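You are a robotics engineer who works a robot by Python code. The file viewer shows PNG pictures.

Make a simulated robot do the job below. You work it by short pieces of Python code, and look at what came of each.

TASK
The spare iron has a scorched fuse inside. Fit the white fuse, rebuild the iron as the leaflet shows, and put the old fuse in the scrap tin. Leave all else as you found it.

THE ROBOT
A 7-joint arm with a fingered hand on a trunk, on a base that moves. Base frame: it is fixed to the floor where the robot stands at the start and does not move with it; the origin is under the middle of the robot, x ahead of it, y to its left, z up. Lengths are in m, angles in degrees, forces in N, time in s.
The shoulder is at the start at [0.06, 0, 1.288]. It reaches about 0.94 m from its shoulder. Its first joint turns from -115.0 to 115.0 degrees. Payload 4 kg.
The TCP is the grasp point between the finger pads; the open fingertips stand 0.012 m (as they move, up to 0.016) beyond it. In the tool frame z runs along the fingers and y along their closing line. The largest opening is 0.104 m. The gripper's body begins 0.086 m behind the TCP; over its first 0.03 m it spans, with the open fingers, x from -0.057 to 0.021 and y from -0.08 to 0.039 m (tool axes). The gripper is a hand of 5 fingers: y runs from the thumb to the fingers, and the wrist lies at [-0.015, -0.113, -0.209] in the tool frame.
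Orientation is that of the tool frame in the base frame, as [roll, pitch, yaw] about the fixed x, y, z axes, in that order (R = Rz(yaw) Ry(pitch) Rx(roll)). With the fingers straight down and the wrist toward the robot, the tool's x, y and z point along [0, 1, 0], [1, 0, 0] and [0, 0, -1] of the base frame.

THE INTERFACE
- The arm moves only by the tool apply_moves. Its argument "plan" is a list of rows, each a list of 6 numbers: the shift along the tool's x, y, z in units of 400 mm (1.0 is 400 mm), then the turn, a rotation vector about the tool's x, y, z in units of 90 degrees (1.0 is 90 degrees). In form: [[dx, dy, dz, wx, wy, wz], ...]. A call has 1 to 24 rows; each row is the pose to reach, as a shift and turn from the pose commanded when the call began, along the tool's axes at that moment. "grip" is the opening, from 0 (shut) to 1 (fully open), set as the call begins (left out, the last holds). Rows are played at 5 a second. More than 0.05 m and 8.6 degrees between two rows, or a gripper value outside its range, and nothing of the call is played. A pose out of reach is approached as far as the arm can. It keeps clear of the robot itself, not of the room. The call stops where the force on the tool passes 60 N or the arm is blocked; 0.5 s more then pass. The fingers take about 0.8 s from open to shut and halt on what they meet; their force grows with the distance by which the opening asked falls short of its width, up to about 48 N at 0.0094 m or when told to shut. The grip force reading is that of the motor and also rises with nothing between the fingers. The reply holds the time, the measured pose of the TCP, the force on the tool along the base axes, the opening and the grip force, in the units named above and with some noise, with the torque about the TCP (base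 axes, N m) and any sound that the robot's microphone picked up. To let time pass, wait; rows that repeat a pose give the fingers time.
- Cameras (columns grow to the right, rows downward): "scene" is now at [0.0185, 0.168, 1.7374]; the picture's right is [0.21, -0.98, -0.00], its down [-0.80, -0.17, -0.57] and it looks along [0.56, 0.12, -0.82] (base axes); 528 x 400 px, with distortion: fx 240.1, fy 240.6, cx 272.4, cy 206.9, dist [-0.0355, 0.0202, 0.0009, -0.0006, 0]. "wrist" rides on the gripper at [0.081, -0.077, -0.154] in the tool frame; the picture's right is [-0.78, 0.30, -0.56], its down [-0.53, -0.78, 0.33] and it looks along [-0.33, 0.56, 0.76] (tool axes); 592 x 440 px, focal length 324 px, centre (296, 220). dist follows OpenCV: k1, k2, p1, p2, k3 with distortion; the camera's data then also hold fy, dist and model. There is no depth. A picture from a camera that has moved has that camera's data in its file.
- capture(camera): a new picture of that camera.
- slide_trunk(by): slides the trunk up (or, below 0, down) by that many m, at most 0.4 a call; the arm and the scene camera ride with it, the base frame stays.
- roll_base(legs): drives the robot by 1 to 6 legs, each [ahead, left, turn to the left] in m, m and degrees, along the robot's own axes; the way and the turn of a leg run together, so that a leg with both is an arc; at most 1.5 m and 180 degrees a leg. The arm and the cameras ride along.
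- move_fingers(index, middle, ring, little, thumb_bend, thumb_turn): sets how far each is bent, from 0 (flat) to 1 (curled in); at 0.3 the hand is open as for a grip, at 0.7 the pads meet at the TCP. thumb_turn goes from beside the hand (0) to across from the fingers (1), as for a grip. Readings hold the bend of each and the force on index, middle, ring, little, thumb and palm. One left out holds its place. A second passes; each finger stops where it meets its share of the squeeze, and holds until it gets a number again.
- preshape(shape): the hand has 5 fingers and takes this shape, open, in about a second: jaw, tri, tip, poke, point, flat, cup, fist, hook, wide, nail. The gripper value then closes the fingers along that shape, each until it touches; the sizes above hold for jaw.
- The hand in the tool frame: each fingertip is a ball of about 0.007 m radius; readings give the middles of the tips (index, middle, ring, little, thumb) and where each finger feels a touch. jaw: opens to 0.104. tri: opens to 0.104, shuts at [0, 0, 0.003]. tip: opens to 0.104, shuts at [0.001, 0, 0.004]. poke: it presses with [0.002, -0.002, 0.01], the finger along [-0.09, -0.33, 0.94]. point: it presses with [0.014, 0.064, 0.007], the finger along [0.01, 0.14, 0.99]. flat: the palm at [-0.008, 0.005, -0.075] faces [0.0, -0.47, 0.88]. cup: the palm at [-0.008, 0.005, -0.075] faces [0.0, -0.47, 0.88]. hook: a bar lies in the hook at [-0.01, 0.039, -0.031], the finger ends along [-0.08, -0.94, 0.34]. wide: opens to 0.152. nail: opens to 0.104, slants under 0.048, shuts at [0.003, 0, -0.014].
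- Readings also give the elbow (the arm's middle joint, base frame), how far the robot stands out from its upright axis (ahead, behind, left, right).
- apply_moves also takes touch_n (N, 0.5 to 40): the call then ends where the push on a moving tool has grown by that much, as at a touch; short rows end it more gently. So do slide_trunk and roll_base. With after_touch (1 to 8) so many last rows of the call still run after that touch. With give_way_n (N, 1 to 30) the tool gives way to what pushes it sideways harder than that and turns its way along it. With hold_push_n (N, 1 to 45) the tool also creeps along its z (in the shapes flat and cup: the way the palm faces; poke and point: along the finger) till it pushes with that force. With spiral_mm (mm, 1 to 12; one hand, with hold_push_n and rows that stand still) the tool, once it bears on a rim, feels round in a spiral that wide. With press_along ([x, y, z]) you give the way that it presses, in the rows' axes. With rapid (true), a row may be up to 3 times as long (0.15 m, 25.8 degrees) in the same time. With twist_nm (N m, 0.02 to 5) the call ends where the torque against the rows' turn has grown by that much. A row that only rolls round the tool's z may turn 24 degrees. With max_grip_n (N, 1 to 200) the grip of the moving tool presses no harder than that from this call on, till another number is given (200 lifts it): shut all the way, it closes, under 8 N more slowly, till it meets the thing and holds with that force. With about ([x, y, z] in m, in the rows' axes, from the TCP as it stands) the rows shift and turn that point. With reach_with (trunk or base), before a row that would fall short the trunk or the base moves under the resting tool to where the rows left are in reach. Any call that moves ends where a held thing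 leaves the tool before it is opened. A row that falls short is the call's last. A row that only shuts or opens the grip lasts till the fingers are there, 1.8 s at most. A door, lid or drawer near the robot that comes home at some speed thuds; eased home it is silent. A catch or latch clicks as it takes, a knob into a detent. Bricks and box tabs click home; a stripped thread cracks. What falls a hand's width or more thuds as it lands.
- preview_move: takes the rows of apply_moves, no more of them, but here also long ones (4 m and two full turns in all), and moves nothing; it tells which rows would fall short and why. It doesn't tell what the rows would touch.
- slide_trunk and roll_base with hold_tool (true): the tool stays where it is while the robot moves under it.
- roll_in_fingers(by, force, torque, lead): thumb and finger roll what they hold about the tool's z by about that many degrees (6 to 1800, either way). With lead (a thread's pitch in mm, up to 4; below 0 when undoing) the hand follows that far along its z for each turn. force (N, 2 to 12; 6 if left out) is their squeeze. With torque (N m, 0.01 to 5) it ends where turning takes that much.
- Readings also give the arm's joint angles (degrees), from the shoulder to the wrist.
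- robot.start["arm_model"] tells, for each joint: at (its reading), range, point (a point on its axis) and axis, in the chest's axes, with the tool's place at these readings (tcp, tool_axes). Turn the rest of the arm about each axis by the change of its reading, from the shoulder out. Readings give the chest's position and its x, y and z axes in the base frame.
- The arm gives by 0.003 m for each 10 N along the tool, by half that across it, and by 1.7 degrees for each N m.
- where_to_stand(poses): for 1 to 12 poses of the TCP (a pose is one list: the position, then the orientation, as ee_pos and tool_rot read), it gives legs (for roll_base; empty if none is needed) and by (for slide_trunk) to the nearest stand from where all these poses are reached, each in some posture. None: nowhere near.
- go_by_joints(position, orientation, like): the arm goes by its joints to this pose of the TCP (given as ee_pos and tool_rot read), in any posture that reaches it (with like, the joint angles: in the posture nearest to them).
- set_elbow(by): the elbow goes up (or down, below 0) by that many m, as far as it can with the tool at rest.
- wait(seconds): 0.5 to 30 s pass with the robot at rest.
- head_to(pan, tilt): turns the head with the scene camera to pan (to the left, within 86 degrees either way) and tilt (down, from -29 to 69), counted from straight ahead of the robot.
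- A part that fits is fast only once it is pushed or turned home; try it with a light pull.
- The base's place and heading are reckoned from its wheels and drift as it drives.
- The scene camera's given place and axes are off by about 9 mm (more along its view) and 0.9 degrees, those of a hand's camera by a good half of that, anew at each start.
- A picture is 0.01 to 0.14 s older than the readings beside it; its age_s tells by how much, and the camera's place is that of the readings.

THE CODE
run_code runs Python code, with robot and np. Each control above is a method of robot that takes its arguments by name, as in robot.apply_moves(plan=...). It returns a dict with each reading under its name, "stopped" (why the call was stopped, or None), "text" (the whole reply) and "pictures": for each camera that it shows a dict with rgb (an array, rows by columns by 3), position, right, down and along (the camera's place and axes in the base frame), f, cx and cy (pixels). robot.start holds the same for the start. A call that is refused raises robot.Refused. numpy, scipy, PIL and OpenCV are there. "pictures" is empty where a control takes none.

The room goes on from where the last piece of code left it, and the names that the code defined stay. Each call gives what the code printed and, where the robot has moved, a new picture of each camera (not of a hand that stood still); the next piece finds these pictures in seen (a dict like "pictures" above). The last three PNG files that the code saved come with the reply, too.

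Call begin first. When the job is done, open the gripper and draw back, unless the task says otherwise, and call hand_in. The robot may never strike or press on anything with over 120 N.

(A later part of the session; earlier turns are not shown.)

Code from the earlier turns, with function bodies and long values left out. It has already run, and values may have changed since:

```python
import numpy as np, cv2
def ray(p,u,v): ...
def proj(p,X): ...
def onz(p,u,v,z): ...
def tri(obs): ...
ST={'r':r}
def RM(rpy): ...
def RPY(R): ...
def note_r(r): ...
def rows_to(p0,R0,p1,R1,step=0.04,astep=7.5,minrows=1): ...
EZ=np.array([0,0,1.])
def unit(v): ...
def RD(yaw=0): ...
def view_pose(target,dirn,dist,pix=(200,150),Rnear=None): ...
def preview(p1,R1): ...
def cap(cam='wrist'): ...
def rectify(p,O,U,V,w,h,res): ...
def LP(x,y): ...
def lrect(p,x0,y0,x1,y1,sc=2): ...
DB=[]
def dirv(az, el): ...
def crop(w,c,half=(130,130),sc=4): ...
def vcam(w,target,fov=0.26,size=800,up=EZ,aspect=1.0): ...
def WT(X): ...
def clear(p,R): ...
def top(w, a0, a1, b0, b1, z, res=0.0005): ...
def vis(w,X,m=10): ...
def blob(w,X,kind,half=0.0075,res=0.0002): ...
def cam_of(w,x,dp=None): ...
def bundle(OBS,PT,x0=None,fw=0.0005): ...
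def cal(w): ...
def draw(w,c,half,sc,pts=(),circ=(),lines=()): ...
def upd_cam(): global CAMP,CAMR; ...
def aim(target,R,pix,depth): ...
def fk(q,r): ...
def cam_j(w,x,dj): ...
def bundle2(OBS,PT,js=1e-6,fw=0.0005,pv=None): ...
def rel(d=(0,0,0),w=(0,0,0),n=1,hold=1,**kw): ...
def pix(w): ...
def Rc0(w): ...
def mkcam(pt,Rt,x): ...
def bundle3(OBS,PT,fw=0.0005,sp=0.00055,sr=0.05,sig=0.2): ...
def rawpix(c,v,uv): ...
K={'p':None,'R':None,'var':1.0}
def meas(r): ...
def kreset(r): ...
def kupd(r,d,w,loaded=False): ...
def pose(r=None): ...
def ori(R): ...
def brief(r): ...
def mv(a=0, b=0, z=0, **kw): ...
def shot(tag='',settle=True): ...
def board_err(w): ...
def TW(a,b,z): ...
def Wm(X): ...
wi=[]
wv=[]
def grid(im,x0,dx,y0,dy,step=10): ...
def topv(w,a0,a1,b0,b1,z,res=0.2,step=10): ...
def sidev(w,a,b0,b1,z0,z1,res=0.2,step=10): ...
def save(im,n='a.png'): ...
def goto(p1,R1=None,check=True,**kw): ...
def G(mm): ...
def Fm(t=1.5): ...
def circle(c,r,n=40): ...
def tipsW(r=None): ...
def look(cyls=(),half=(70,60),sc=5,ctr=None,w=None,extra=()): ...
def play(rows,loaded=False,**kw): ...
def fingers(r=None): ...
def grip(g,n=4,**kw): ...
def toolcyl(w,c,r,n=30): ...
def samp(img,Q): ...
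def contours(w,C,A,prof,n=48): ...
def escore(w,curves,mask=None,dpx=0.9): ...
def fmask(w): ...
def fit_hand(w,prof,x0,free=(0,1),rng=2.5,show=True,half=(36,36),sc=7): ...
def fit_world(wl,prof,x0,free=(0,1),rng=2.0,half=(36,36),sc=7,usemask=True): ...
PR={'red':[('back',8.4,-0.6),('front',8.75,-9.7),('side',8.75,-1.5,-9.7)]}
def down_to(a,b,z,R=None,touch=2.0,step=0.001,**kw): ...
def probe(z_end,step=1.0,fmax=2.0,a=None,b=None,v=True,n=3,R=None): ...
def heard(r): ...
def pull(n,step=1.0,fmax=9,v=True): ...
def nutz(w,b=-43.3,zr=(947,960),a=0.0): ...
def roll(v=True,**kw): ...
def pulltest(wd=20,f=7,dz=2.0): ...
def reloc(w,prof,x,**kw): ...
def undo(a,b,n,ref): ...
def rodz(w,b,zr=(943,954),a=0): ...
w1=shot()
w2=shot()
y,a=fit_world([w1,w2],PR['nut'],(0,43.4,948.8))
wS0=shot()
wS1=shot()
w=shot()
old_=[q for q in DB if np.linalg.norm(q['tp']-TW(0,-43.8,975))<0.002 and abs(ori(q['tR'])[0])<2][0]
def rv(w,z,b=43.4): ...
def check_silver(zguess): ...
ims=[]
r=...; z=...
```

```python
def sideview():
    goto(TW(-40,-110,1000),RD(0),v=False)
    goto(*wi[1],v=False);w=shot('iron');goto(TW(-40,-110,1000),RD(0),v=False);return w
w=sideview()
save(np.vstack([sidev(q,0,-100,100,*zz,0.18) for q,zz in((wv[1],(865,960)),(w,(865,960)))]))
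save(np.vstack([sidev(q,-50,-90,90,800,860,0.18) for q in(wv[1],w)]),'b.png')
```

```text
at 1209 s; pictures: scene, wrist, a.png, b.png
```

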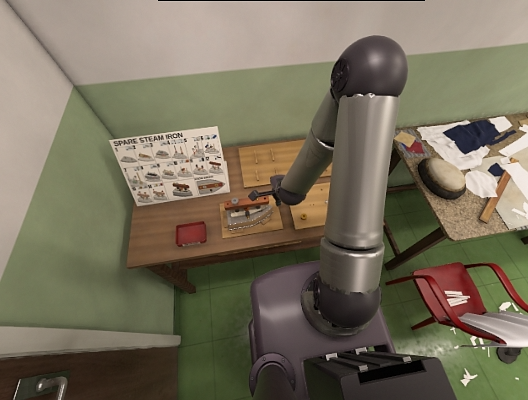

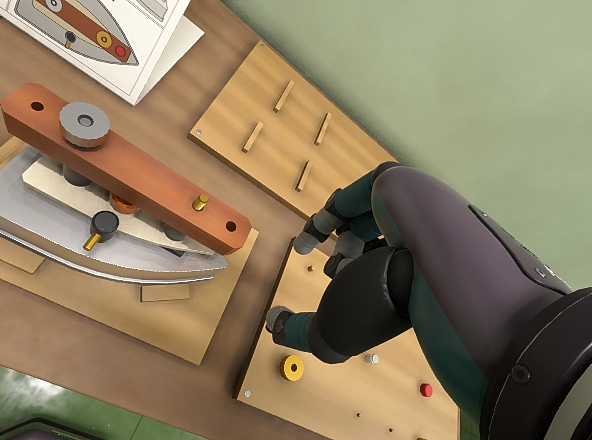

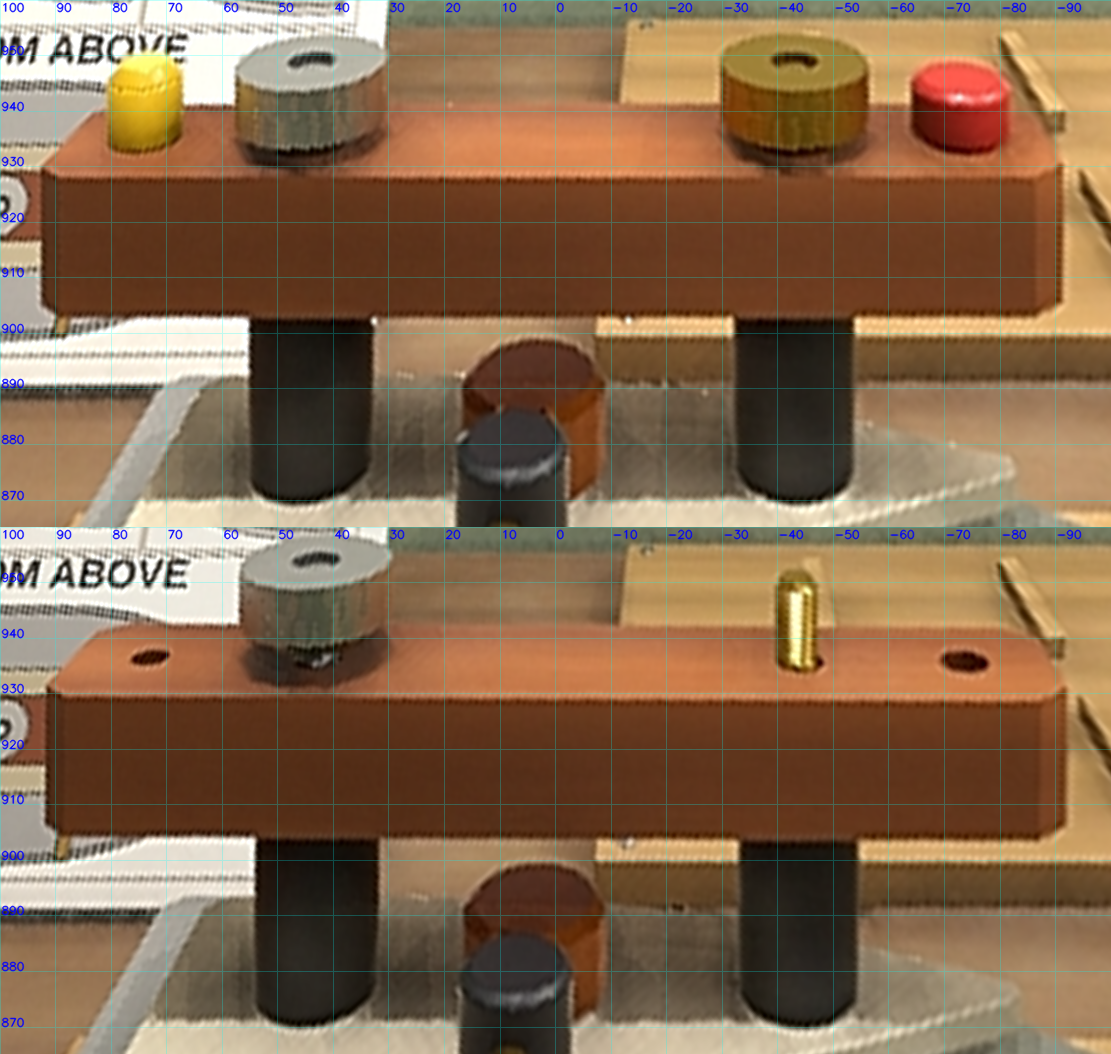

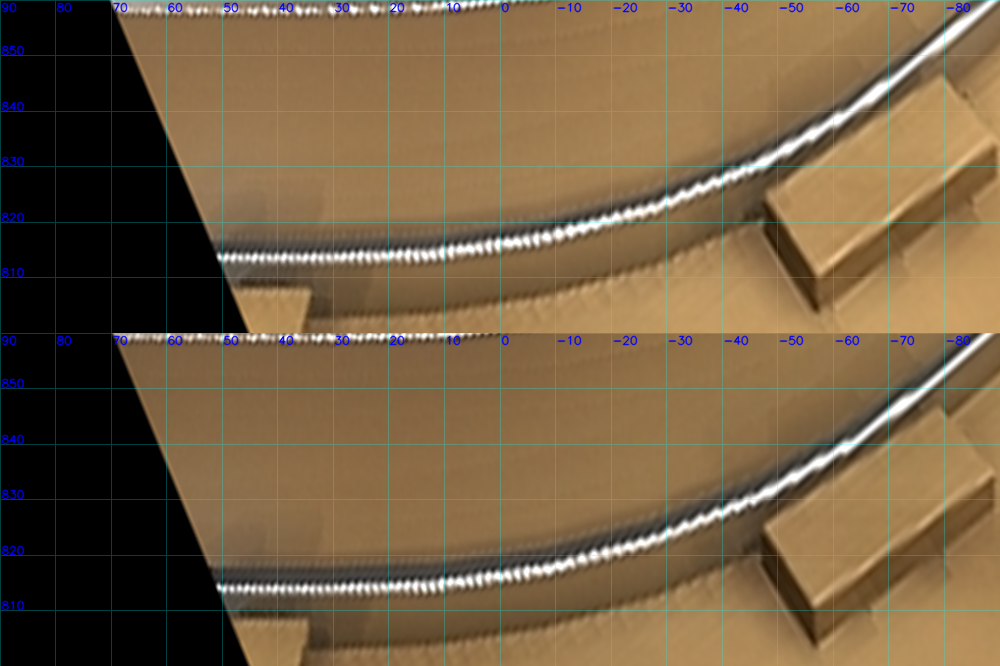

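```python
goto(TW(0,43,975),RD(0),v=False)
down_to(0,42.8,951.4,RD(0),touch=3,step=0.004,v=False)
for i in range(3):
    r=roll(by=330,force=7)
    if r['stopped']:break
    mv(z=-0.8,v=False)
grip(G(38),n=3);goto(TW(0,43,975),RD(0),step=0.008,v=False)
goto(TW(0,-43.8,975),RD(0),v=False);grip(G(16),n=4)
goto(TW(0,-43.8,962),RD(0),v=False);w=shot()
REF_H=([('full',3.2,0)],(0,73.3,935.3))
d=reloc(w,*REF_H);print(d,rodz(w,-43.4))
down_to(0.2,-43.8,949.2,RD(0),touch=3,step=0.003,v=False)
for i in range(2):
    r=roll(by=720,force=7)
    grip(G(14),n=3)
    w=shot();d=reloc(w,*REF_H);z=rodz(w,-43.4);print(d,z)
    if r['stopped']: break
    goto(TW(0.2,-43.8,max(948.4,min(949.2,z[0]-1.5))),RD(0),v=False)
save(look([(0,-43.4,950.7,2.7),(0,-43.4,935,4.4)],w=w,half=(24,24),sc=8,ctr=TW(0,-43.4,945)))
```

```text
stop None | cmd [  0.   43.  951.8] meas [ -0.5  43.  951.1] [0.14 0.06 0.04] | F [ 0.5 -0.2  0.3] T [0.01, 0.02, 0.02] | w 0.025 g 0.2 [0.1, 0.0, 0.1, 0.0, 0.0, 0.0] ['fingers rolled: 327.0', 'strokes: 8']
stop None | cmd [  0.   43.4 950.8] meas [  0.3  44.2 950.6] [0.12 0.06 0.03] | F [0.3 0.2 0.3] T [-0.02, -0.03, -0.02] | w 0.025 g 0.1 [0.0, 0.0, 0.0, 0.0, 0.0, 0.0] ['fingers rolled: 334.0', 'strokes: 9']
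stop None | cmd [  0.1  43.5 949.7] meas [  0.2  43.9 948.8] [0.1  0.07 0.08] | F [-0.1 -0.1 -0. ] T [0.01, -0.03, -0.04] | w 0.0266 g 0.0 [0.0, 0.0, 0.1, 0.1, 0.0, 0.0] ['fingers rolled: 331.0', 'strokes: 9']
[-0.53  0.66] [949.7   0.5]
stop it turns too hard, or the strokes slip, at about 0.03 N m | cmd [  0.3 -44.  949.3] meas [  0.4 -44.8 949.8] [-0.18 -0.29 -0.44] | F [-0.5  0.  -0. ] T [0.02, 0.03, -0.03] | w 0.0136 g 0.1 [0.0, 0.0, 0.0, 0.0, 0.0, 0.0] ['fingers rolled: 117.0', 'strokes: 2', 'stopped: it turns too hard, or the strokes slip, at about 0.03 N m']
[-0.05  0.65] [949.5    0.25]
at 1292 s; pictures: scene, wrist, a.png
```

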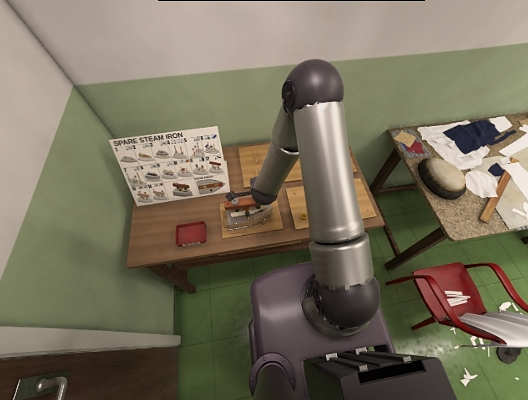

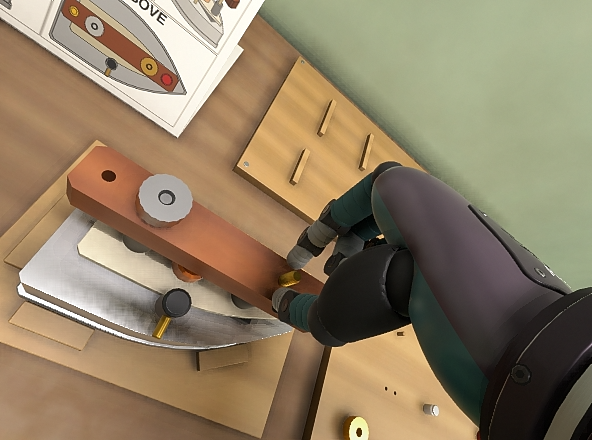

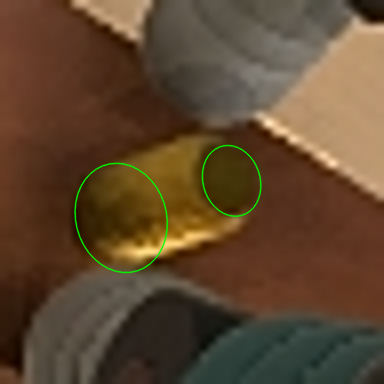

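```python
def wstroke(a,b,z,y0,y1,wd_open,wd_shut,f,seg=30,tmax=0.2,v=True):
    grip(G(wd_open),n=3)
    goto(TW(a,b,z),RD(y0),v=False,astep=8)
    grip(G(wd_shut),n=6,max_grip_n=f)
    T=[];n=int(round(abs(y1-y0)/seg));ff=ST['r']['finger forces'];tight=False
    for yw in np.linspace(y0,y1,n+1)[1:]:
        r=goto(TW(a,b,z),RD(yw),v=False,astep=6,check=False,hold=1,loaded=True)
        T.append(r['wrist_torque'][2])
        if heard(r): print(heard(r))
        if abs(T[-1])>tmax: tight=True;break
    if v: print('  Tz',T,'F',np.round(r['contact_force'],1),'w',r['grip_width'],ff[0],ff[4],r['finger forces'][0])
    grip(G(wd_open),n=3)
    return np.array(T),tight
for i in range(3):
    T,t=wstroke(0.1,-43.6,949.0,90,-30,16,2,14)
    if t: break
goto(TW(0.2,-43.8,949.2),RD(0),v=False)
w=shot();d=reloc(w,*REF_H);z=rodz(w,-43.4);print(d,z)
save(look([(0,-43.4,950.7,2.7),(0,-43.4,935,4.4)],w=w,half=(24,24),sc=8,ctr=TW(0,-43.4,945)))
```

```text
Tz [-0.01, 0.0, -0.01, 0.05] F [ 3.5  4.  -0.1] w 0.0003 6.7 5.5 0.0
  Tz [0.03, 0.03, 0.02, 0.0] F [-0.2  7.5  0.7] w 0.0013 5.4 4.7 0.0
  Tz [0.01, -0.01, -0.03, -0.03] F [ 6.   1.9 -0.8] w 0.0001 5.9 5.7 0.0
[-0.46  0.54] [949.5    0.25]
at 1346 s; pictures: scene, wrist, a.png
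```

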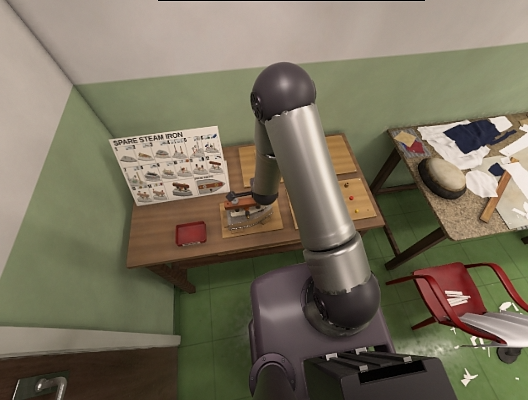

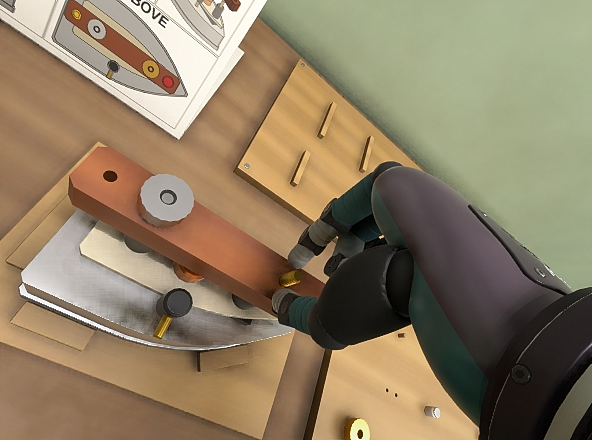

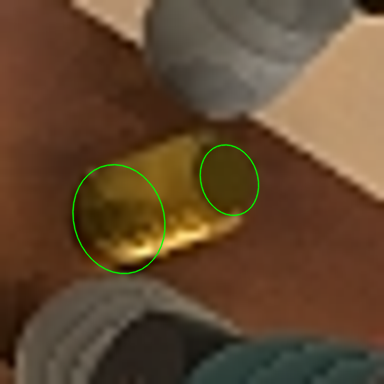

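```python
def torque_run(a,b,z,y0,y1,n=14):
    T=[]
    for yw in np.linspace(y0,y1,n+1)[1:]:
        r=goto(TW(a,b,z),RD(yw),v=False,astep=6,check=False,hold=0,loaded=True);T.append(r['wrist_torque'][2])
        if heard(r): print(heard(r))
    T=np.array(T[2:]);print('  yaw',y0,y1,'Tz %.3f +- %.3f'%(T.mean(),T.std()/np.sqrt(len(T))),'F',np.round(r['contact_force'],1),r['grip_width'],r['finger forces'][0]);return T
grip(G(20),n=3);mv(z=25,step=0.005,v=False);grip(G(38),n=3)
goto(TW(0,43,975),RD(0),v=False);w1=shot();goto(TW(0,43,970),RD(60),v=False);w2=shot()
y,_=fit_world([w1,w2],PR['nut'],(0,43.4,950.5),free=(0,1,2));print(y)
goto(TW(0,43.1,970),RD(60),v=False)
torque_run(0,43.1,970,60,30,22)
goto(TW(0,43.1,970),RD(60),v=False)
down_to(0,43.1,949,RD(60),touch=3,step=0.004,v=False)
grip(G(17),n=6,max_grip_n=12);print(Fm());fingers()
torque_run(0,43.1,949,60,0,22);torque_run(0,43.1,949,0,60,22);torque_run(0,43.1,949,60,0,22)
grip(G(38),n=3)
```

```text
[ -0.17  42.58 949.28]
  yaw 60 30 Tz -0.003 +- 0.005 F [ 0.2  0.5 -0.3] 0.0362 0.0
[2.16 0.93 0.03]
  tips [[0.0, 16.8, 3.6], [-8.3, -3.2, -58.1], [-0.4, -19.6, 3.0]] w 0.0226 g 12.0 [11.9, 0.0, 0.0, 0.0, 9.7, 0.0] ['touch: [[-0.0008, 0.0126, 0.0033], -, -, -, [0.0009, -0.0143, 0.0024]]']
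  yaw 60 0 Tz 0.022 +- 0.003 F [ 1.1  0.6 -0.1] 0.0205 10.8
  yaw 0 60 Tz -0.025 +- 0.005 F [-0.5  1.9  0.3] 0.021 10.0
  yaw 60 0 Tz 0.025 +- 0.004 F [ 0.7 -1.8 -0.1] 0.0212 10.6
at 1421 s; pictures: scene, wrist
```

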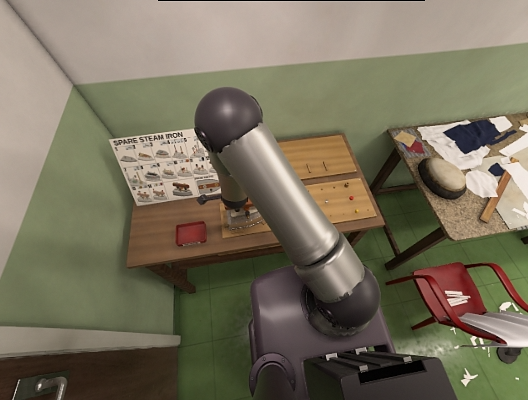

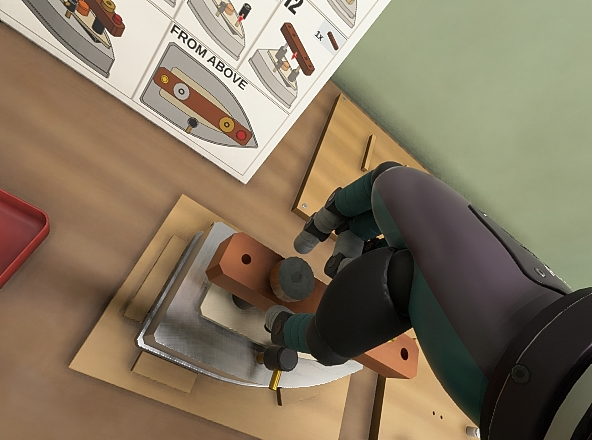

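```python
mv(z=35,step=0.006,v=False)
goto(TW(-30,-150,990),RD(0),v=False)
r=robot.set_elbow(by=-0.06);kreset(r);print(r['joint angles'],r['elbow'])
goto(TW(-50.3,-235.8,900),RD(0),v=False);goto(TW(-50.3,-235.8,845),RD(0),v=False)
w=shot();y,a=fit_world(w,PR['nut'],(-50.5,-235.3,827));print(y)
goto(TW(y[0]+0.2,y[1]-0.4,831),RD(0),step=0.004,v=False)
probe(826.3,1.5,1.5)
grip(G(19),n=7,max_grip_n=8);print(Fm());fingers()
zg=K['p'][2]*1000
mv(z=12,step=0.003,v=False)
goto(TW(-50,-235,985),RD(0),v=False);goto(TW(0,-43.8,985),RD(0),v=False);goto(TW(0,-43.8,975),RD(0),v=False)
w=shot();x,b=fit_hand(w,PR['nut'],(0,0,zg-827,0,0),free=(0,1,3,4));print(x)
y,c=fit_world(w,[('full',4.5,0)],(0,-43.4,936));print(y)
print(fit_world(w,*REF_H,usemask=False)[0],rodz(w,-43.4))
save(np.hstack([b,c]))
```

```text
[39.6, 56.5, 42.4, 127.7, 31.6, -38.6, -57.5] [0.4315, -0.0225, 1.4881]
[ -50.49 -235.75  827.  ]
  end 829.7:(-0.3,-0.3,0.1) 828.1:(-0.1,-0.4,-0.1) 826.6:(0.1,-0.2,0.2) 826.3:(0.3,-0.1,0.0)
[ 0.05 -0.01  0.02]
  tips [[0.3, 15.3, 4.0], [-8.8, -2.1, -58.7], [0.3, -18.7, 2.1]] w 0.0229 g 8.3 [6.6, 0.0, 0.0, 0.0, 6.5, 0.0] ['touch: [[-0.0003, 0.0113, 0.0039], -, -, -, [0.0004, -0.0138, 0.0014]]']
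[ 1.52 -1.73 -0.7   0.32  1.43]
[ -1.21 -43.45 936.  ]
[ -0.43  73.03 935.3 ] [943.   -0.5]
at 1449 s; pictures: scene, wrist, a.png
```

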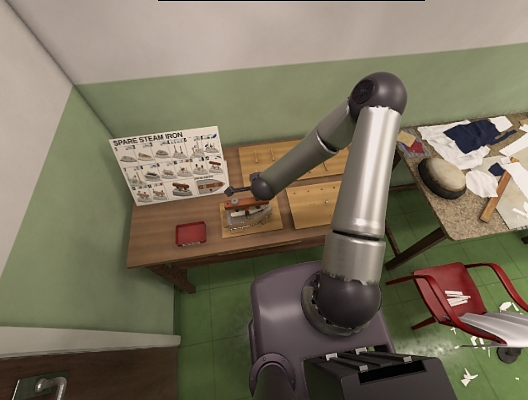

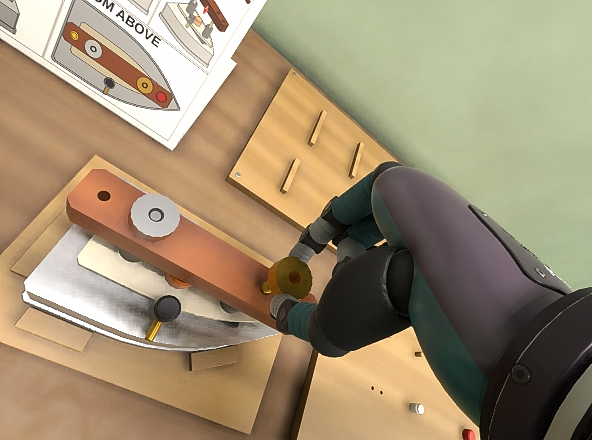

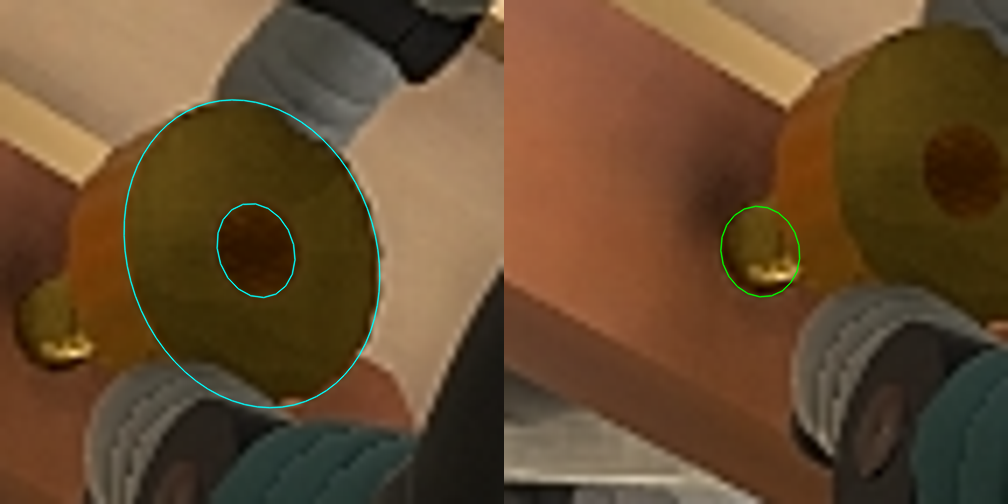

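```python
goto(TW(0.8,-44.2,967),RD(0),step=0.003,v=False)
probe(954,1.0,2.0,0.8,-44.2);fingers()
w=shot();x,b=fit_hand(w,PR['nut'],(0,0,0.5,0,0),free=(0,1,3,4));print(x)
save(b)
```

```text
force 965.9:(-0.1,-0.0,-0.6) 965.0:(-0.2,-0.1,-0.8) 963.9:(-0.2,-0.2,-0.5) 962.9:(0.5,0.1,0.1) 961.9:(1.2,-0.2,-0.1) 961.0:(0.6,0.2,-0.2) 960.1:(2.2,-0.7,0.1) 959.2:(1.2,-1.4,0.2) 958.3:(0.6,-0.9,-0.2) 957.3:(0.8,-1.9,-0.1) 956.3:(2.5,-1.4,0.3) 955.4:(1.3,-1.9,1.4) 954.5:(2.4,-1.2,3.1)
  tips [[-0.3, 17.2, 4.0], [-8.8, -2.1, -58.7], [0.2, -18.0, 1.7]] w 0.0234 g 8.2 [8.0, 0.1, 0.0, 0.0, 5.8, 0.0] ['touch: [[0.0002, 0.012, 0.0041], -, -, -, [-0.0006, -0.0126, 0.0021]]']
[-0.24  0.42  0.5  -0.61  0.51]
at 1470 s; pictures: scene, wrist, a.png
```

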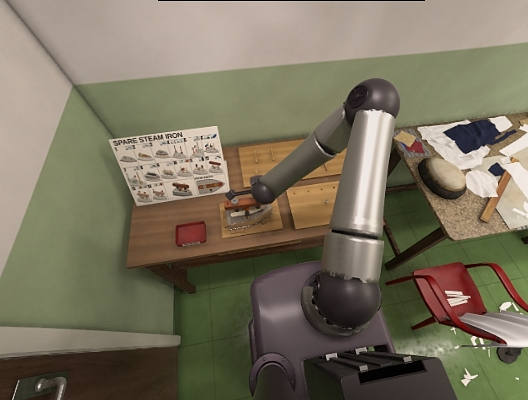

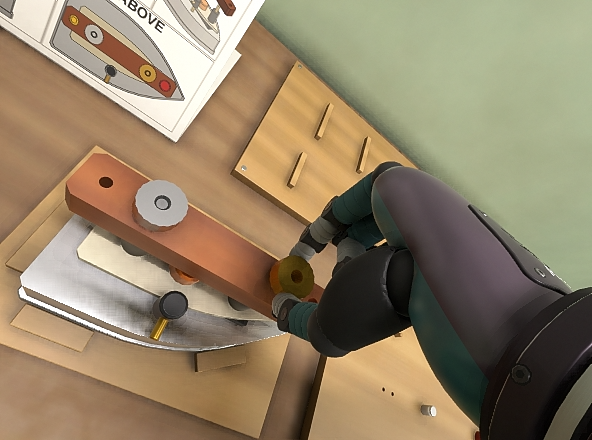

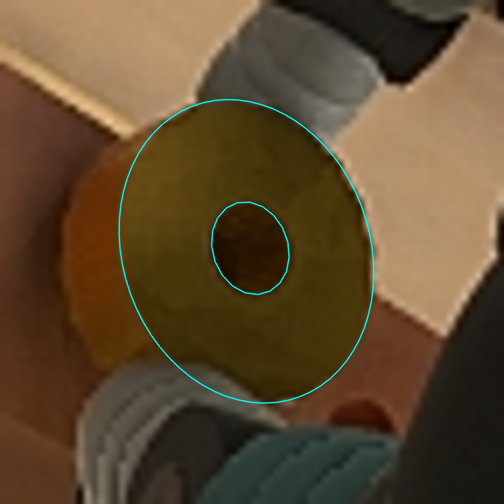

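```python
grip(G(34),n=4);goto(TW(0.2,-43.8,955),RD(0),v=False)
w=shot();d=reloc(w,*REF_H);print(d,nutz(w,zr=(950,962)))
def wturn(a,b,z,y0,y1,f=10,n=16,dz=-0.0):
    grip(G(36),n=3);goto(TW(a,b,z),RD(y0),v=False,astep=8)
    grip(G(18),n=6,max_grip_n=f)
    T=[];Fz=[]
    for k,yw in enumerate(np.linspace(y0,y1,n+1)[1:]):
        r=goto(TW(a,b,z+dz*min(1,(k+1)/3)),RD(yw),v=False,astep=8.2,check=False,hold=0,loaded=True);T.append(r['wrist_torque'][2]);Fz.append(r['contact_force'][2])
        if heard(r): print(heard(r))
        if len(T)>1 and abs(np.mean(T[-2:]))>TMAX[0]: print('  torque limit at yaw',yw);break
    T=np.array(T);print('  z %.1f yaw %d>%d Tz %.3f +- %.3f'%(z,y0,y1,T[1:].mean(),T[1:].std()/np.sqrt(len(T))),'halves %.3f %.3f'%(T[1:len(T)//2].mean(),T[len(T)//2:].mean()),'Fz %.1f'%np.mean(Fz),'F',np.round(r['contact_force'],1),r['grip_width'])
    grip(G(36),n=3);return T
TMAX=[0.1]
for i in range(3):
    T=wturn(0.2,-43.8,955-0.4*i,90,-30,dz=-0.8)
goto(TW(0.2,-43.8,954),RD(0),v=False)
w=shot();d=reloc(w,*REF_H);print(d,nutz(w,zr=(950,962)))
```

```text
[-0.5   0.68] [957.2    0.25]
  z 955.0 yaw 90>-30 Tz 0.019 +- 0.005 halves 0.029 0.011 Fz 0.2 F [0.3 0.1 0.6] 0.022
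  z 954.6 yaw 90>-30 Tz 0.015 +- 0.006 halves 0.001 0.026 Fz 1.8 F [-1.5 -1.7  3. ] 0.0241
  z 954.2 yaw 90>-30 Tz 0.017 +- 0.006 halves 0.010 0.022 Fz 0.1 F [ 1.8  0.  -0.4] 0.0211
[0.18 0.3 ] [955.7   0.5]
at 1538 s; pictures: scene, wrist
```

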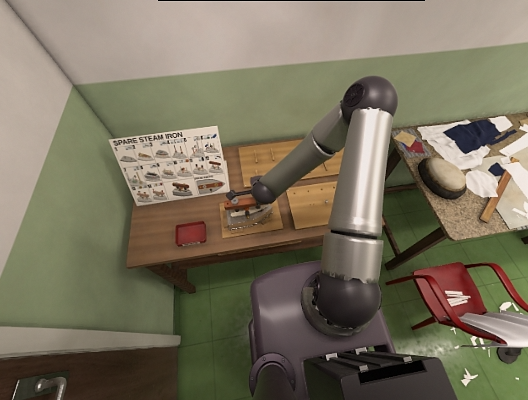

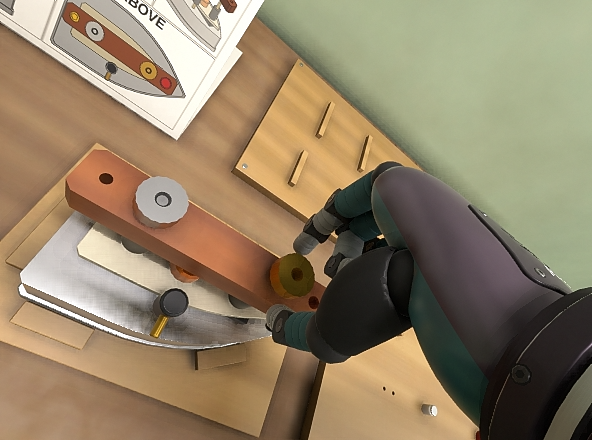

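```python
def inspect(b,zguess,ret=False):
    """nut top height and depth of the rod's end below it"""
    grip(G(38),n=3);c=WT(K['p'])*1000;goto(TW(c[0],c[1],978),RD(0),step=0.008,v=False)
    goto(TW(0,b-87,978),RD(0),v=False);w=shot()
    goto(TW(75,b-87,978),RD(0),v=False);w2=shot()
    # reference: the two cover-independent landmarks are far, so use the handle's holes for a, b
    for q in(w,w2): reloc(q,*(REF_H if b>0 else ([('full',4.25,0)],(0.3,-73,935.3))))
    y,_=fit_world([w,w2],PR['nut'],(0,b,zguess),free=(0,1,2),usemask=False,rng=3)
    yn,_=fit_world(w,PR['nut'],y,usemask=False,rng=1)
    sc=[(escore(w,contours(w,TW(yn[0],yn[1],y[2]-dp),EZ,[('back',2.75,0)]))+0,dp) for dp in np.arange(0,8,0.1)]
    print('  nut',y,'rod depth',round(max(sc)[1],1),'rod top',round(y[2]-max(sc)[1],1))
    return rv(w,y[2],b),y
r=roll(by=330,force=7);mv(z=-1.1,v=False);r=roll(by=330,force=7)
a,yb=inspect(-43.4,953.5)
b,ys=inspect(43.4,949.5)
save(np.hstack([a,b]))
```

```text
stop None | cmd [ -0.3 -44.9 954. ] meas [ -0.4 -45.6 953.4] [-0.05 -0.14  0.09] | F [ 0.4 -0.2  0. ] T [-0.01, 0.01, 0.01] | w 0.0255 g 0.1 [0.0, 0.1, 0.0, 0.1, 0.0, 0.0] ['fingers rolled: 329.0', 'strokes: 8']
stop None | cmd [  0.4 -45.2 952.9] meas [  0.1 -45.  953.6] [-0.1  -0.15  0.03] | F [-0.2 -0.8  0.6] T [0.0, -0.03, 0.03] | w 0.0242 g 0.1 [0.0, 0.0, 0.0, 0.0, 0.0, 0.0] ['fingers rolled: 333.0', 'strokes: 8']
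  nut [  0.94 -42.63 954.34] rod depth 5.6 rod top 948.7
  nut [ -0.18  43.8  949.6 ] rod depth 0.6 rod top 949.0
at 1588 s; pictures: scene, wrist, a.png
```

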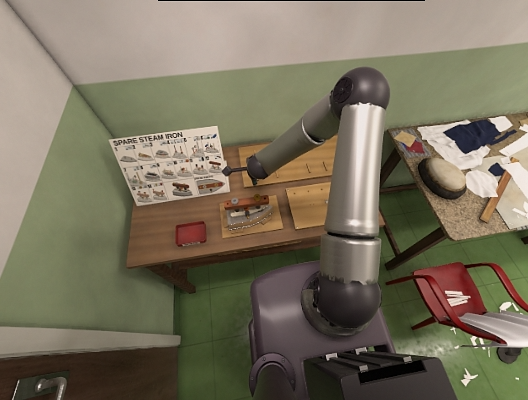

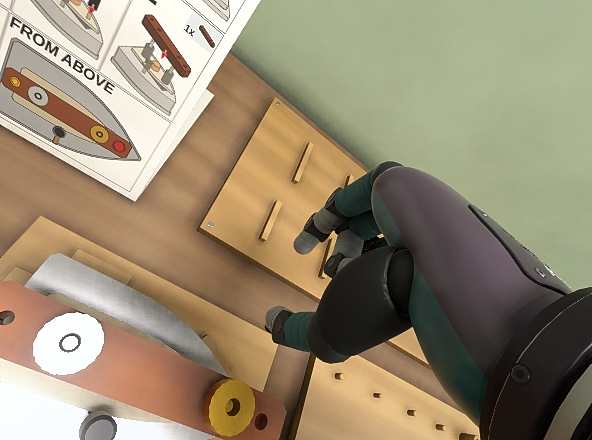

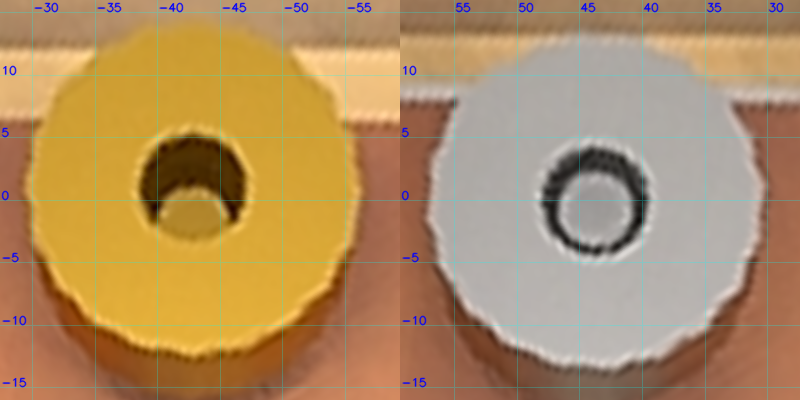

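```python
goto(TW(0,-43.8,978),RD(0),v=False)
def center_on_nut(b,z,dz=-1.6):
    goto(TW(0,b-0.4,968),RD(0),step=0.006,v=False);w=shot()
    y,_=fit_world(w,PR['nut'],(0,b,z));
    aa=0.5*y[0]+0.2;bb=0.5*(y[1]+b)-0.45
    down_to(aa,bb,z+dz,RD(0),touch=3,step=0.004,v=False);return y
print(center_on_nut(-43.4,954.3))
for i in range(3):
    r=roll(by=330,force=5,torque=0.06)
    if r['stopped']:break
    mv(z=-1.1,v=False)
a,yb=inspect(-43.4,951)
save(a)
```

```text
[  0.2  -43.64 954.3 ]
stop None | cmd [  0.3 -44.  952.5] meas [ -0.1 -44.4 952. ] [-0.06  0.14 -0.12] | F [ 0.1  0.2 -0.1] T [-0.03, 0.01, 0.03] | w 0.0255 g 0.2 [0.1, 0.1, 0.1, 0.1, 0.0, 0.0] ['fingers rolled: 332.0', 'strokes: 9']
stop None | cmd [  0.2 -44.2 951.4] meas [  0.6 -44.9 950.8] [-0.02 -0.42  0.  ] | F [ 1.5 -0.1  0.2] T [0.02, 0.0, -0.02] | w 0.0203 g 0.0 [0.0, 0.1, 0.0, 0.1, 0.1, 0.0] ['fingers rolled: 332.0', 'strokes: 9']
stop None | cmd [  0.2 -44.  950. ] meas [  0.4 -44.  949.9] [ 0.1  -0.35  0.08] | F [0.8 0.4 0.2] T [-0.03, -0.02, -0.03] | w 0.0298 g 0.1 [0.0, 0.0, 0.0, 0.0, 0.0, 0.0] ['fingers rolled: 328.0', 'strokes: 9']
  nut [  1.05 -42.61 950.37] rod depth 2.0 rod top 948.4
at 1662 s; pictures: scene, wrist, a.png
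```

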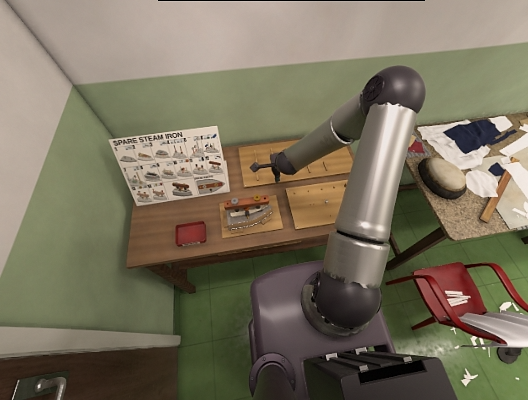

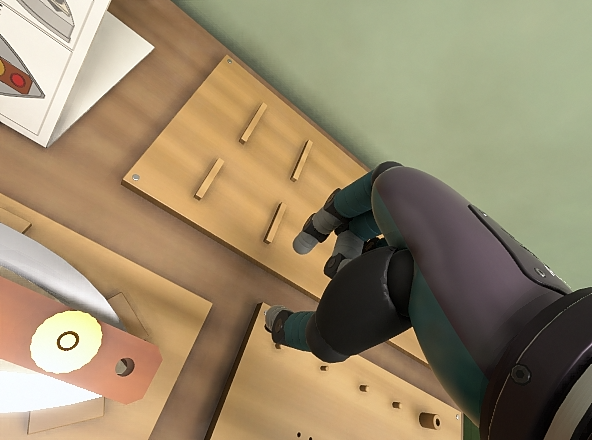

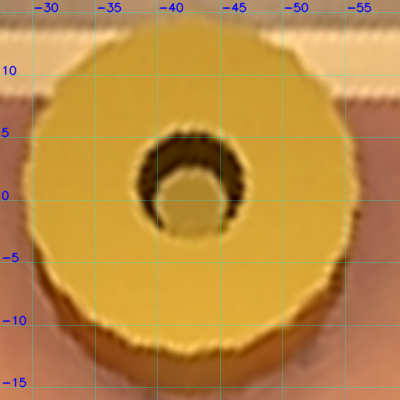

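```python
goto(TW(0,-43.8,978),RD(0),v=False)
center_on_nut(-43.4,950.2)
r=roll(by=220,force=5,torque=0.06)
grip(G(38),n=3);goto(TW(0,-43.8,978),RD(0),step=0.008,v=False)
goto(TW(0,43,978),RD(0),v=False)
print(center_on_nut(43.4,949.6))
for i in range(3):
    r=roll(by=-330,force=12)
    if r['stopped']:break
    mv(z=1.2,v=False)
a,ys=inspect(43.4,953.5)
save(a)
```

```text
stop None | cmd [  0.3 -43.8 948.8] meas [  0.7 -43.9 949. ] [-0.06  0.1   0.09] | F [1.1 0.2 0.3] T [0.0, -0.01, -0.01] | w 0.0267 g 0.1 [0.0, 0.1, 0.0, 0.0, 0.0, 0.0] ['fingers rolled: 221.0', 'strokes: 6']
[ -0.25  42.92 949.6 ]
stop None | cmd [  0.   42.7 948. ] meas [ -0.2  43.1 948.1] [ 0.21  0.11 -0.02] | F [ 1.6 -0.5  0.1] T [-0.01, 0.0, 0.0] | w 0.0264 g 0.0 [0.0, 0.0, 0.0, 0.0, 0.0, 0.1] ['fingers rolled: -329.0', 'strokes: 9']
stop None | cmd [  0.1  42.7 949.2] meas [  0.6  42.5 949.2] [ 0.21  0.08 -0.02] | F [0.5 0.1 0. ] T [0.0, -0.01, -0.02] | w 0.0329 g 0.1 [0.0, 0.0, 0.1, 0.0, 0.0, 0.0] ['fingers rolled: -330.0', 'strokes: 9']
stop None | cmd [  0.2  42.6 950.4] meas [  0.4  42.7 950.3] [ 0.35  0.07 -0.01] | F [-0.5 -0.1  0.2] T [-0.02, 0.0, -0.02] | w 0.0311 g 0.1 [0.0, 0.0, 0.1, 0.0, 0.0, 0.1] ['heard: pop', 'fingers rolled: -332.0', 'strokes: 10']
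  nut [ -0.81  43.85 953.08] rod depth 0.6 rod top 952.5
at 1765 s; pictures: scene, wrist, a.png
```

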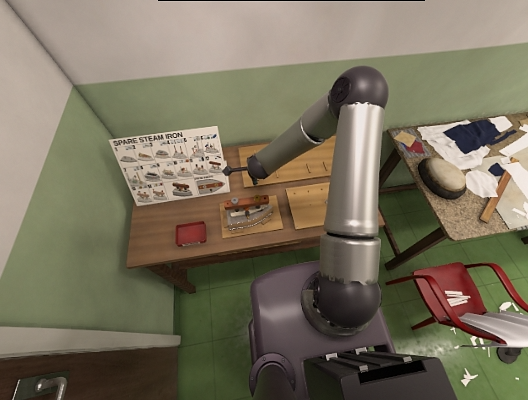

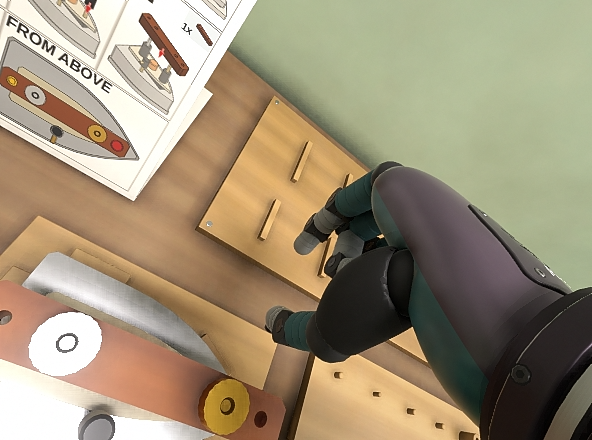

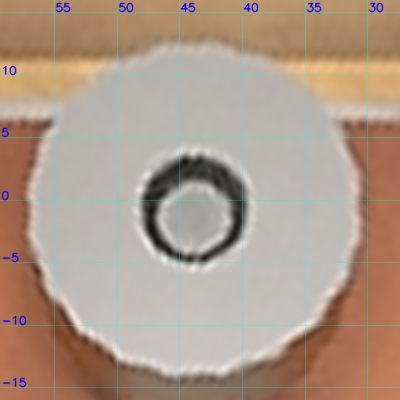

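```python
goto(TW(0,43,978),RD(0),v=False)
y=center_on_nut(43.4,953.0);print(y)
TMAX=[0.3]
for i in range(3):
    T=wturn(0.1,43.2,951.2+0.4*i,-20,100,f=14,dz=0.3);print(T)
goto(TW(0,43.2,952),RD(0),v=False)
a,ys=inspect(43.4,954.5)
w=sideview()
save(np.hstack([a,sidev(w,0,-100,100,880,960,0.2)]))
```

```text
[  0.45  42.83 953.  ]
  z 951.2 yaw -20>100 Tz -0.019 +- 0.004 halves -0.014 -0.024 Fz -1.3 F [ 0.3 -0.4 -1.1] 0.0206
[-0.01 -0.01  0.   -0.02  0.   -0.04  0.   -0.03 -0.02 -0.02 -0.04 -0.02  0.   -0.02 -0.03 -0.04]
  z 951.6 yaw -20>100 Tz -0.023 +- 0.005 halves -0.023 -0.024 Fz -0.1 F [ 0.  -1.6  0.3] 0.0227
[-0.03 -0.02  0.01 -0.06 -0.01 -0.01 -0.05 -0.02 -0.02 -0.02 -0.01 -0.05 -0.03 -0.01 -0.04 -0.01]
  z 952.0 yaw -20>100 Tz -0.023 +- 0.006 halves -0.019 -0.026 Fz 0.5 F [-0.7 -0.2  1.4] 0.018
[-0.03  0.01 -0.02 -0.02  0.02 -0.05 -0.06 -0.01 -0.02 -0.02 -0.03 -0.01 -0.07 -0.03 -0.03  0.  ]
  nut [ -0.06  43.52 952.32] rod depth 0.3 rod top 952.0
at 1848 s; pictures: scene, wrist, a.png
```

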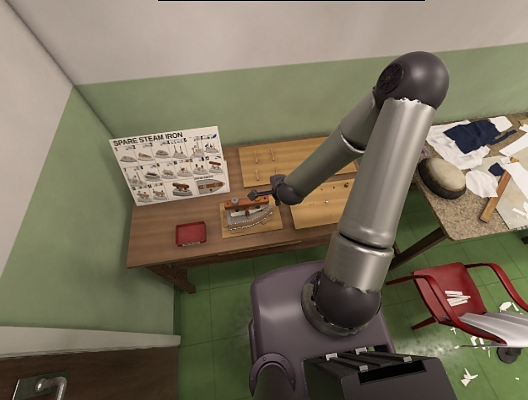

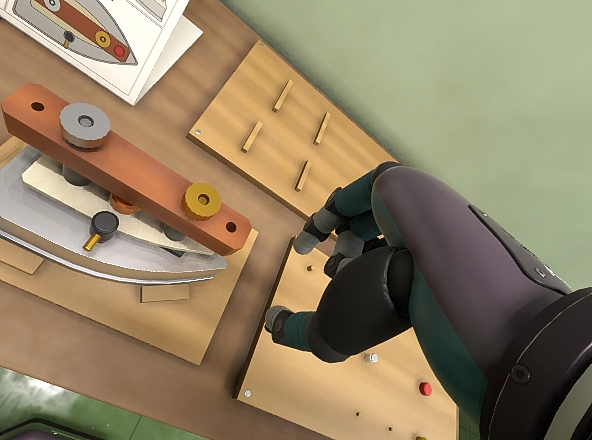

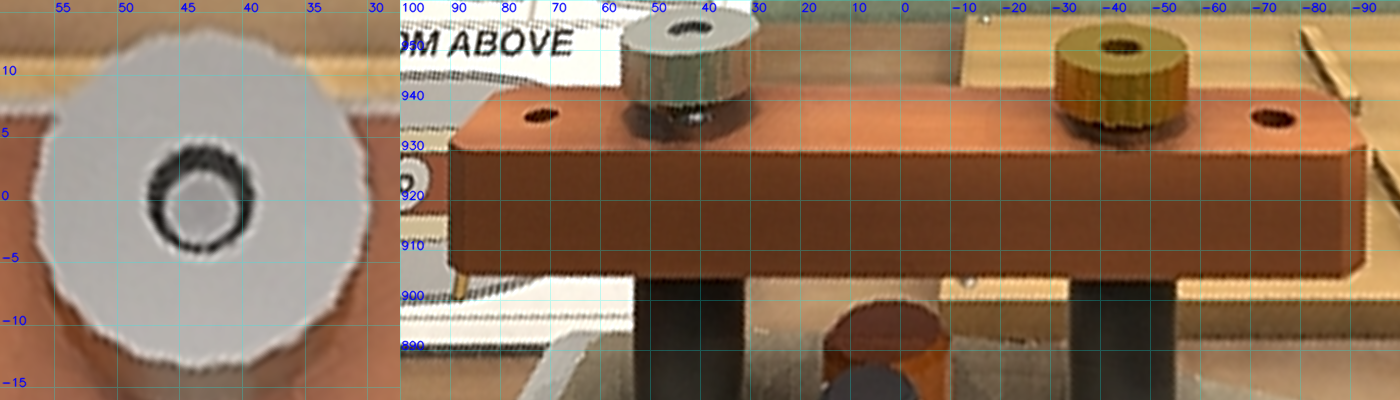

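```python
goto(TW(0,43,978),RD(0),v=False)
y=center_on_nut(43.4,953.3);print(y)
grip(G(16),n=7,max_grip_n=20);print(Fm());fingers()
def zz():
    w=shot();return nutz(w,b=y[1],zr=(949,962))[0],fit_world(w,[('full',3.2,0)],(0,y[1]+29.7,935.3),free=(0,2),rng=0,usemask=False)[0][2]
print(zz())
for i in range(3):
    F,h=pull(2,1.0,12);print(zz())
    if F[2]<-10:break
fingers()
```

```text
[ -0.69  42.05 953.3 ]
[-0.48 -2.41  0.04]
  tips [[0.4, 17.5, 4.3], [-8.6, -3.0, -59.6], [7.5, -16.6, 3.1]] w 0.0199 g 18.7 [11.7, 0.0, 0.1, 0.0, 12.2, 0.1] ['touch: [[0.0007, 0.0125, 0.0035], -, -, -, [0.0048, -0.0121, 0.0029]]']
(np.float64(950.7), np.float64(931.32))
  pull 952.4:(-1.0,2.7,-2.8)w19.1 953.4:(-0.4,3.4,-3.6)w21.4
(np.float64(951.2), np.float64(931.73))
  pull 954.4:(-0.7,-1.6,-4.3)w19.1 955.4:(-1.6,0.4,-9.5)w20.9
(np.float64(952.6), np.float64(934.24))
  pull 956.4:(0.7,0.7,-7.1)w19.0 957.4:(0.4,0.2,-9.1)w18.9
(np.float64(954.5), np.float64(934.0))
  tips [[-0.6, 17.7, 4.5], [-8.6, -3.0, -59.6], [2.0, -16.9, 2.7]] w 0.0189 g 15.2 [12.4, 0.1, 0.1, 0.1, 12.4, 0.0] ['touch: [[-0.0002, 0.0128, 0.0037], -, -, -, [0.0005, -0.0114, 0.0033]]']
at 1870 s; pictures: scene, wrist
```

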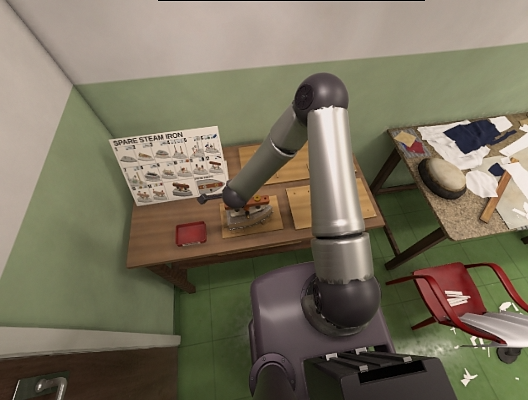

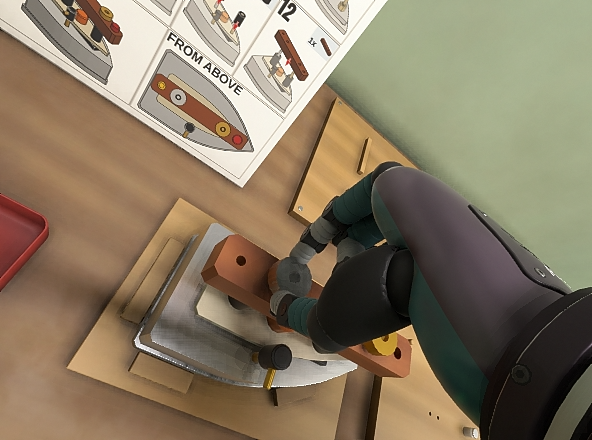

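```python
for i in range(6): mv(z=-1,v=False,loaded=True)
print(Fm());grip(G(36),n=4)
TMAX=[0.2]
for i in range(3):
    T=wturn(0.0,42.8,951.3,-20,100,f=12,dz=3.2);print(T)
goto(TW(0,43.2,952),RD(0),v=False)
a,ys=inspect(43.4,954.5)
save(a)
```

```text
[-1.14 -2.29  1.06]
  z 951.3 yaw -20>100 Tz -0.025 +- 0.007 halves -0.033 -0.018 Fz -3.0 F [ 0.8 -0.2 -2.8] 0.0208
[-0.03 -0.05 -0.04 -0.07 -0.05 -0.05  0.02  0.01 -0.01 -0.03 -0.04 -0.03  0.    0.02 -0.02 -0.03]
  z 951.3 yaw -20>100 Tz -0.007 +- 0.005 halves -0.013 -0.002 Fz -3.4 F [-0.3  0.6 -4.3] 0.0226
[-0.01  0.   -0.05 -0.01  0.01  0.   -0.05  0.01 -0.01  0.    0.    0.01  0.01 -0.04  0.    0.01]
  z 951.3 yaw -20>100 Tz -0.022 +- 0.005 halves -0.033 -0.013 Fz -5.1 F [ 0.6 -0.4 -5.5] 0.024
[-0.05 -0.04 -0.04 -0.06  0.   -0.03 -0.04 -0.02  0.   -0.05  0.   -0.01 -0.01  0.   -0.01 -0.02]
  nut [ -0.38  43.67 952.82] rod depth 0.1 rod top 952.7
at 1949 s; pictures: scene, wrist, a.png
```

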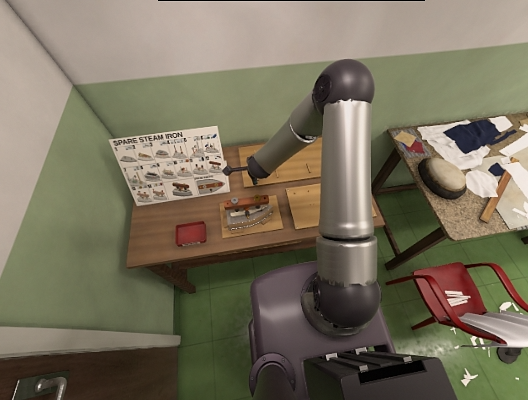

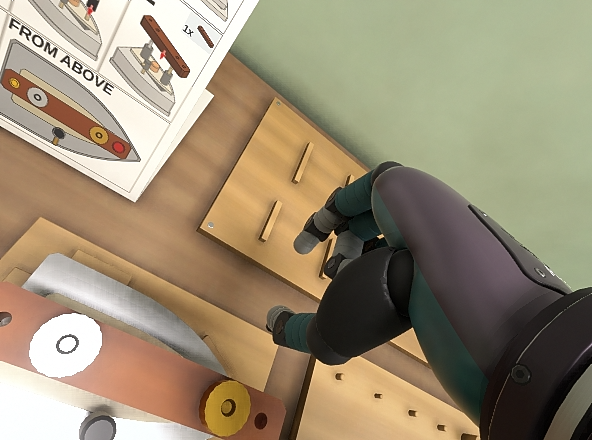

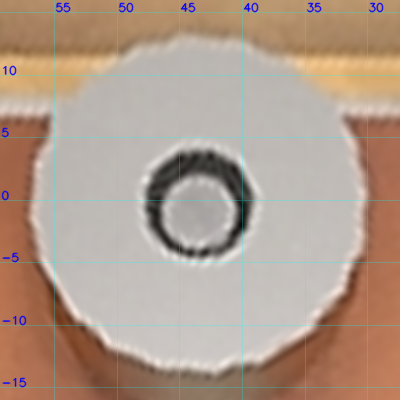

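```python
goto(TW(0,43,978),RD(0),v=False)
y=center_on_nut(43.4,953.0);print(y)
TMAX=[0.08]
for i in range(5):
    T=wturn(0.0,43.0,951.4-0.35*i,100,-20,f=10,dz=-1.0)
goto(TW(0,43.2,950),RD(0),v=False)
a,ys=inspect(43.4,951)
goto(TW(0,-43.8,978),RD(0),v=False)
print(center_on_nut(-43.4,949.5))
TMAX=[0.065]
for i in range(4):
    T=wturn(0.2,-43.7,948,90,-30,f=10,dz=-0.3,n=24);print(T)
    if len(T)<24:break
goto(TW(0.2,-43.7,948),RD(0),v=False)
b,yb=inspect(-43.4,949)
save(np.hstack([a,b]))
```

```text
[ -0.23  43.05 953.  ]
  z 951.4 yaw 100>-20 Tz 0.035 +- 0.004 halves 0.040 0.030 Fz 1.0 F [ 0.9 -0.9  1.6] 0.0188
  z 951.0 yaw 100>-20 Tz 0.044 +- 0.004 halves 0.040 0.048 Fz 1.0 F [-1.4 -1.1  0. ] 0.0223
  z 950.7 yaw 100>-20 Tz 0.034 +- 0.006 halves 0.049 0.021 Fz 0.7 F [ 0.7 -3.  -0.3] 0.0218
  z 950.4 yaw 100>-20 Tz 0.025 +- 0.004 halves 0.023 0.028 Fz 0.4 F [-0.3 -1.2  1. ] 0.0213
  z 950.0 yaw 100>-20 Tz 0.017 +- 0.005 halves 0.016 0.019 Fz 2.6 F [-2.6 -1.6  2.2] 0.0199
  nut [  0.51  42.91 951.73] rod depth 0.6 rod top 951.1
[  0.14 -43.89 949.5 ]
  torque limit at yaw 40.0
  z 948.0 yaw 90>-30 Tz 0.048 +- 0.007 halves 0.048 0.048 Fz 1.7 F [1.7 2.9 2. ] 0.0187
[0.01 0.04 0.04 0.06 0.05 0.02 0.04 0.03 0.05 0.1 ]
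  nut [ -0.31 -42.41 949.68] rod depth 1.3 rod top 948.4
at 2088 s; pictures: scene, wrist, a.png
```

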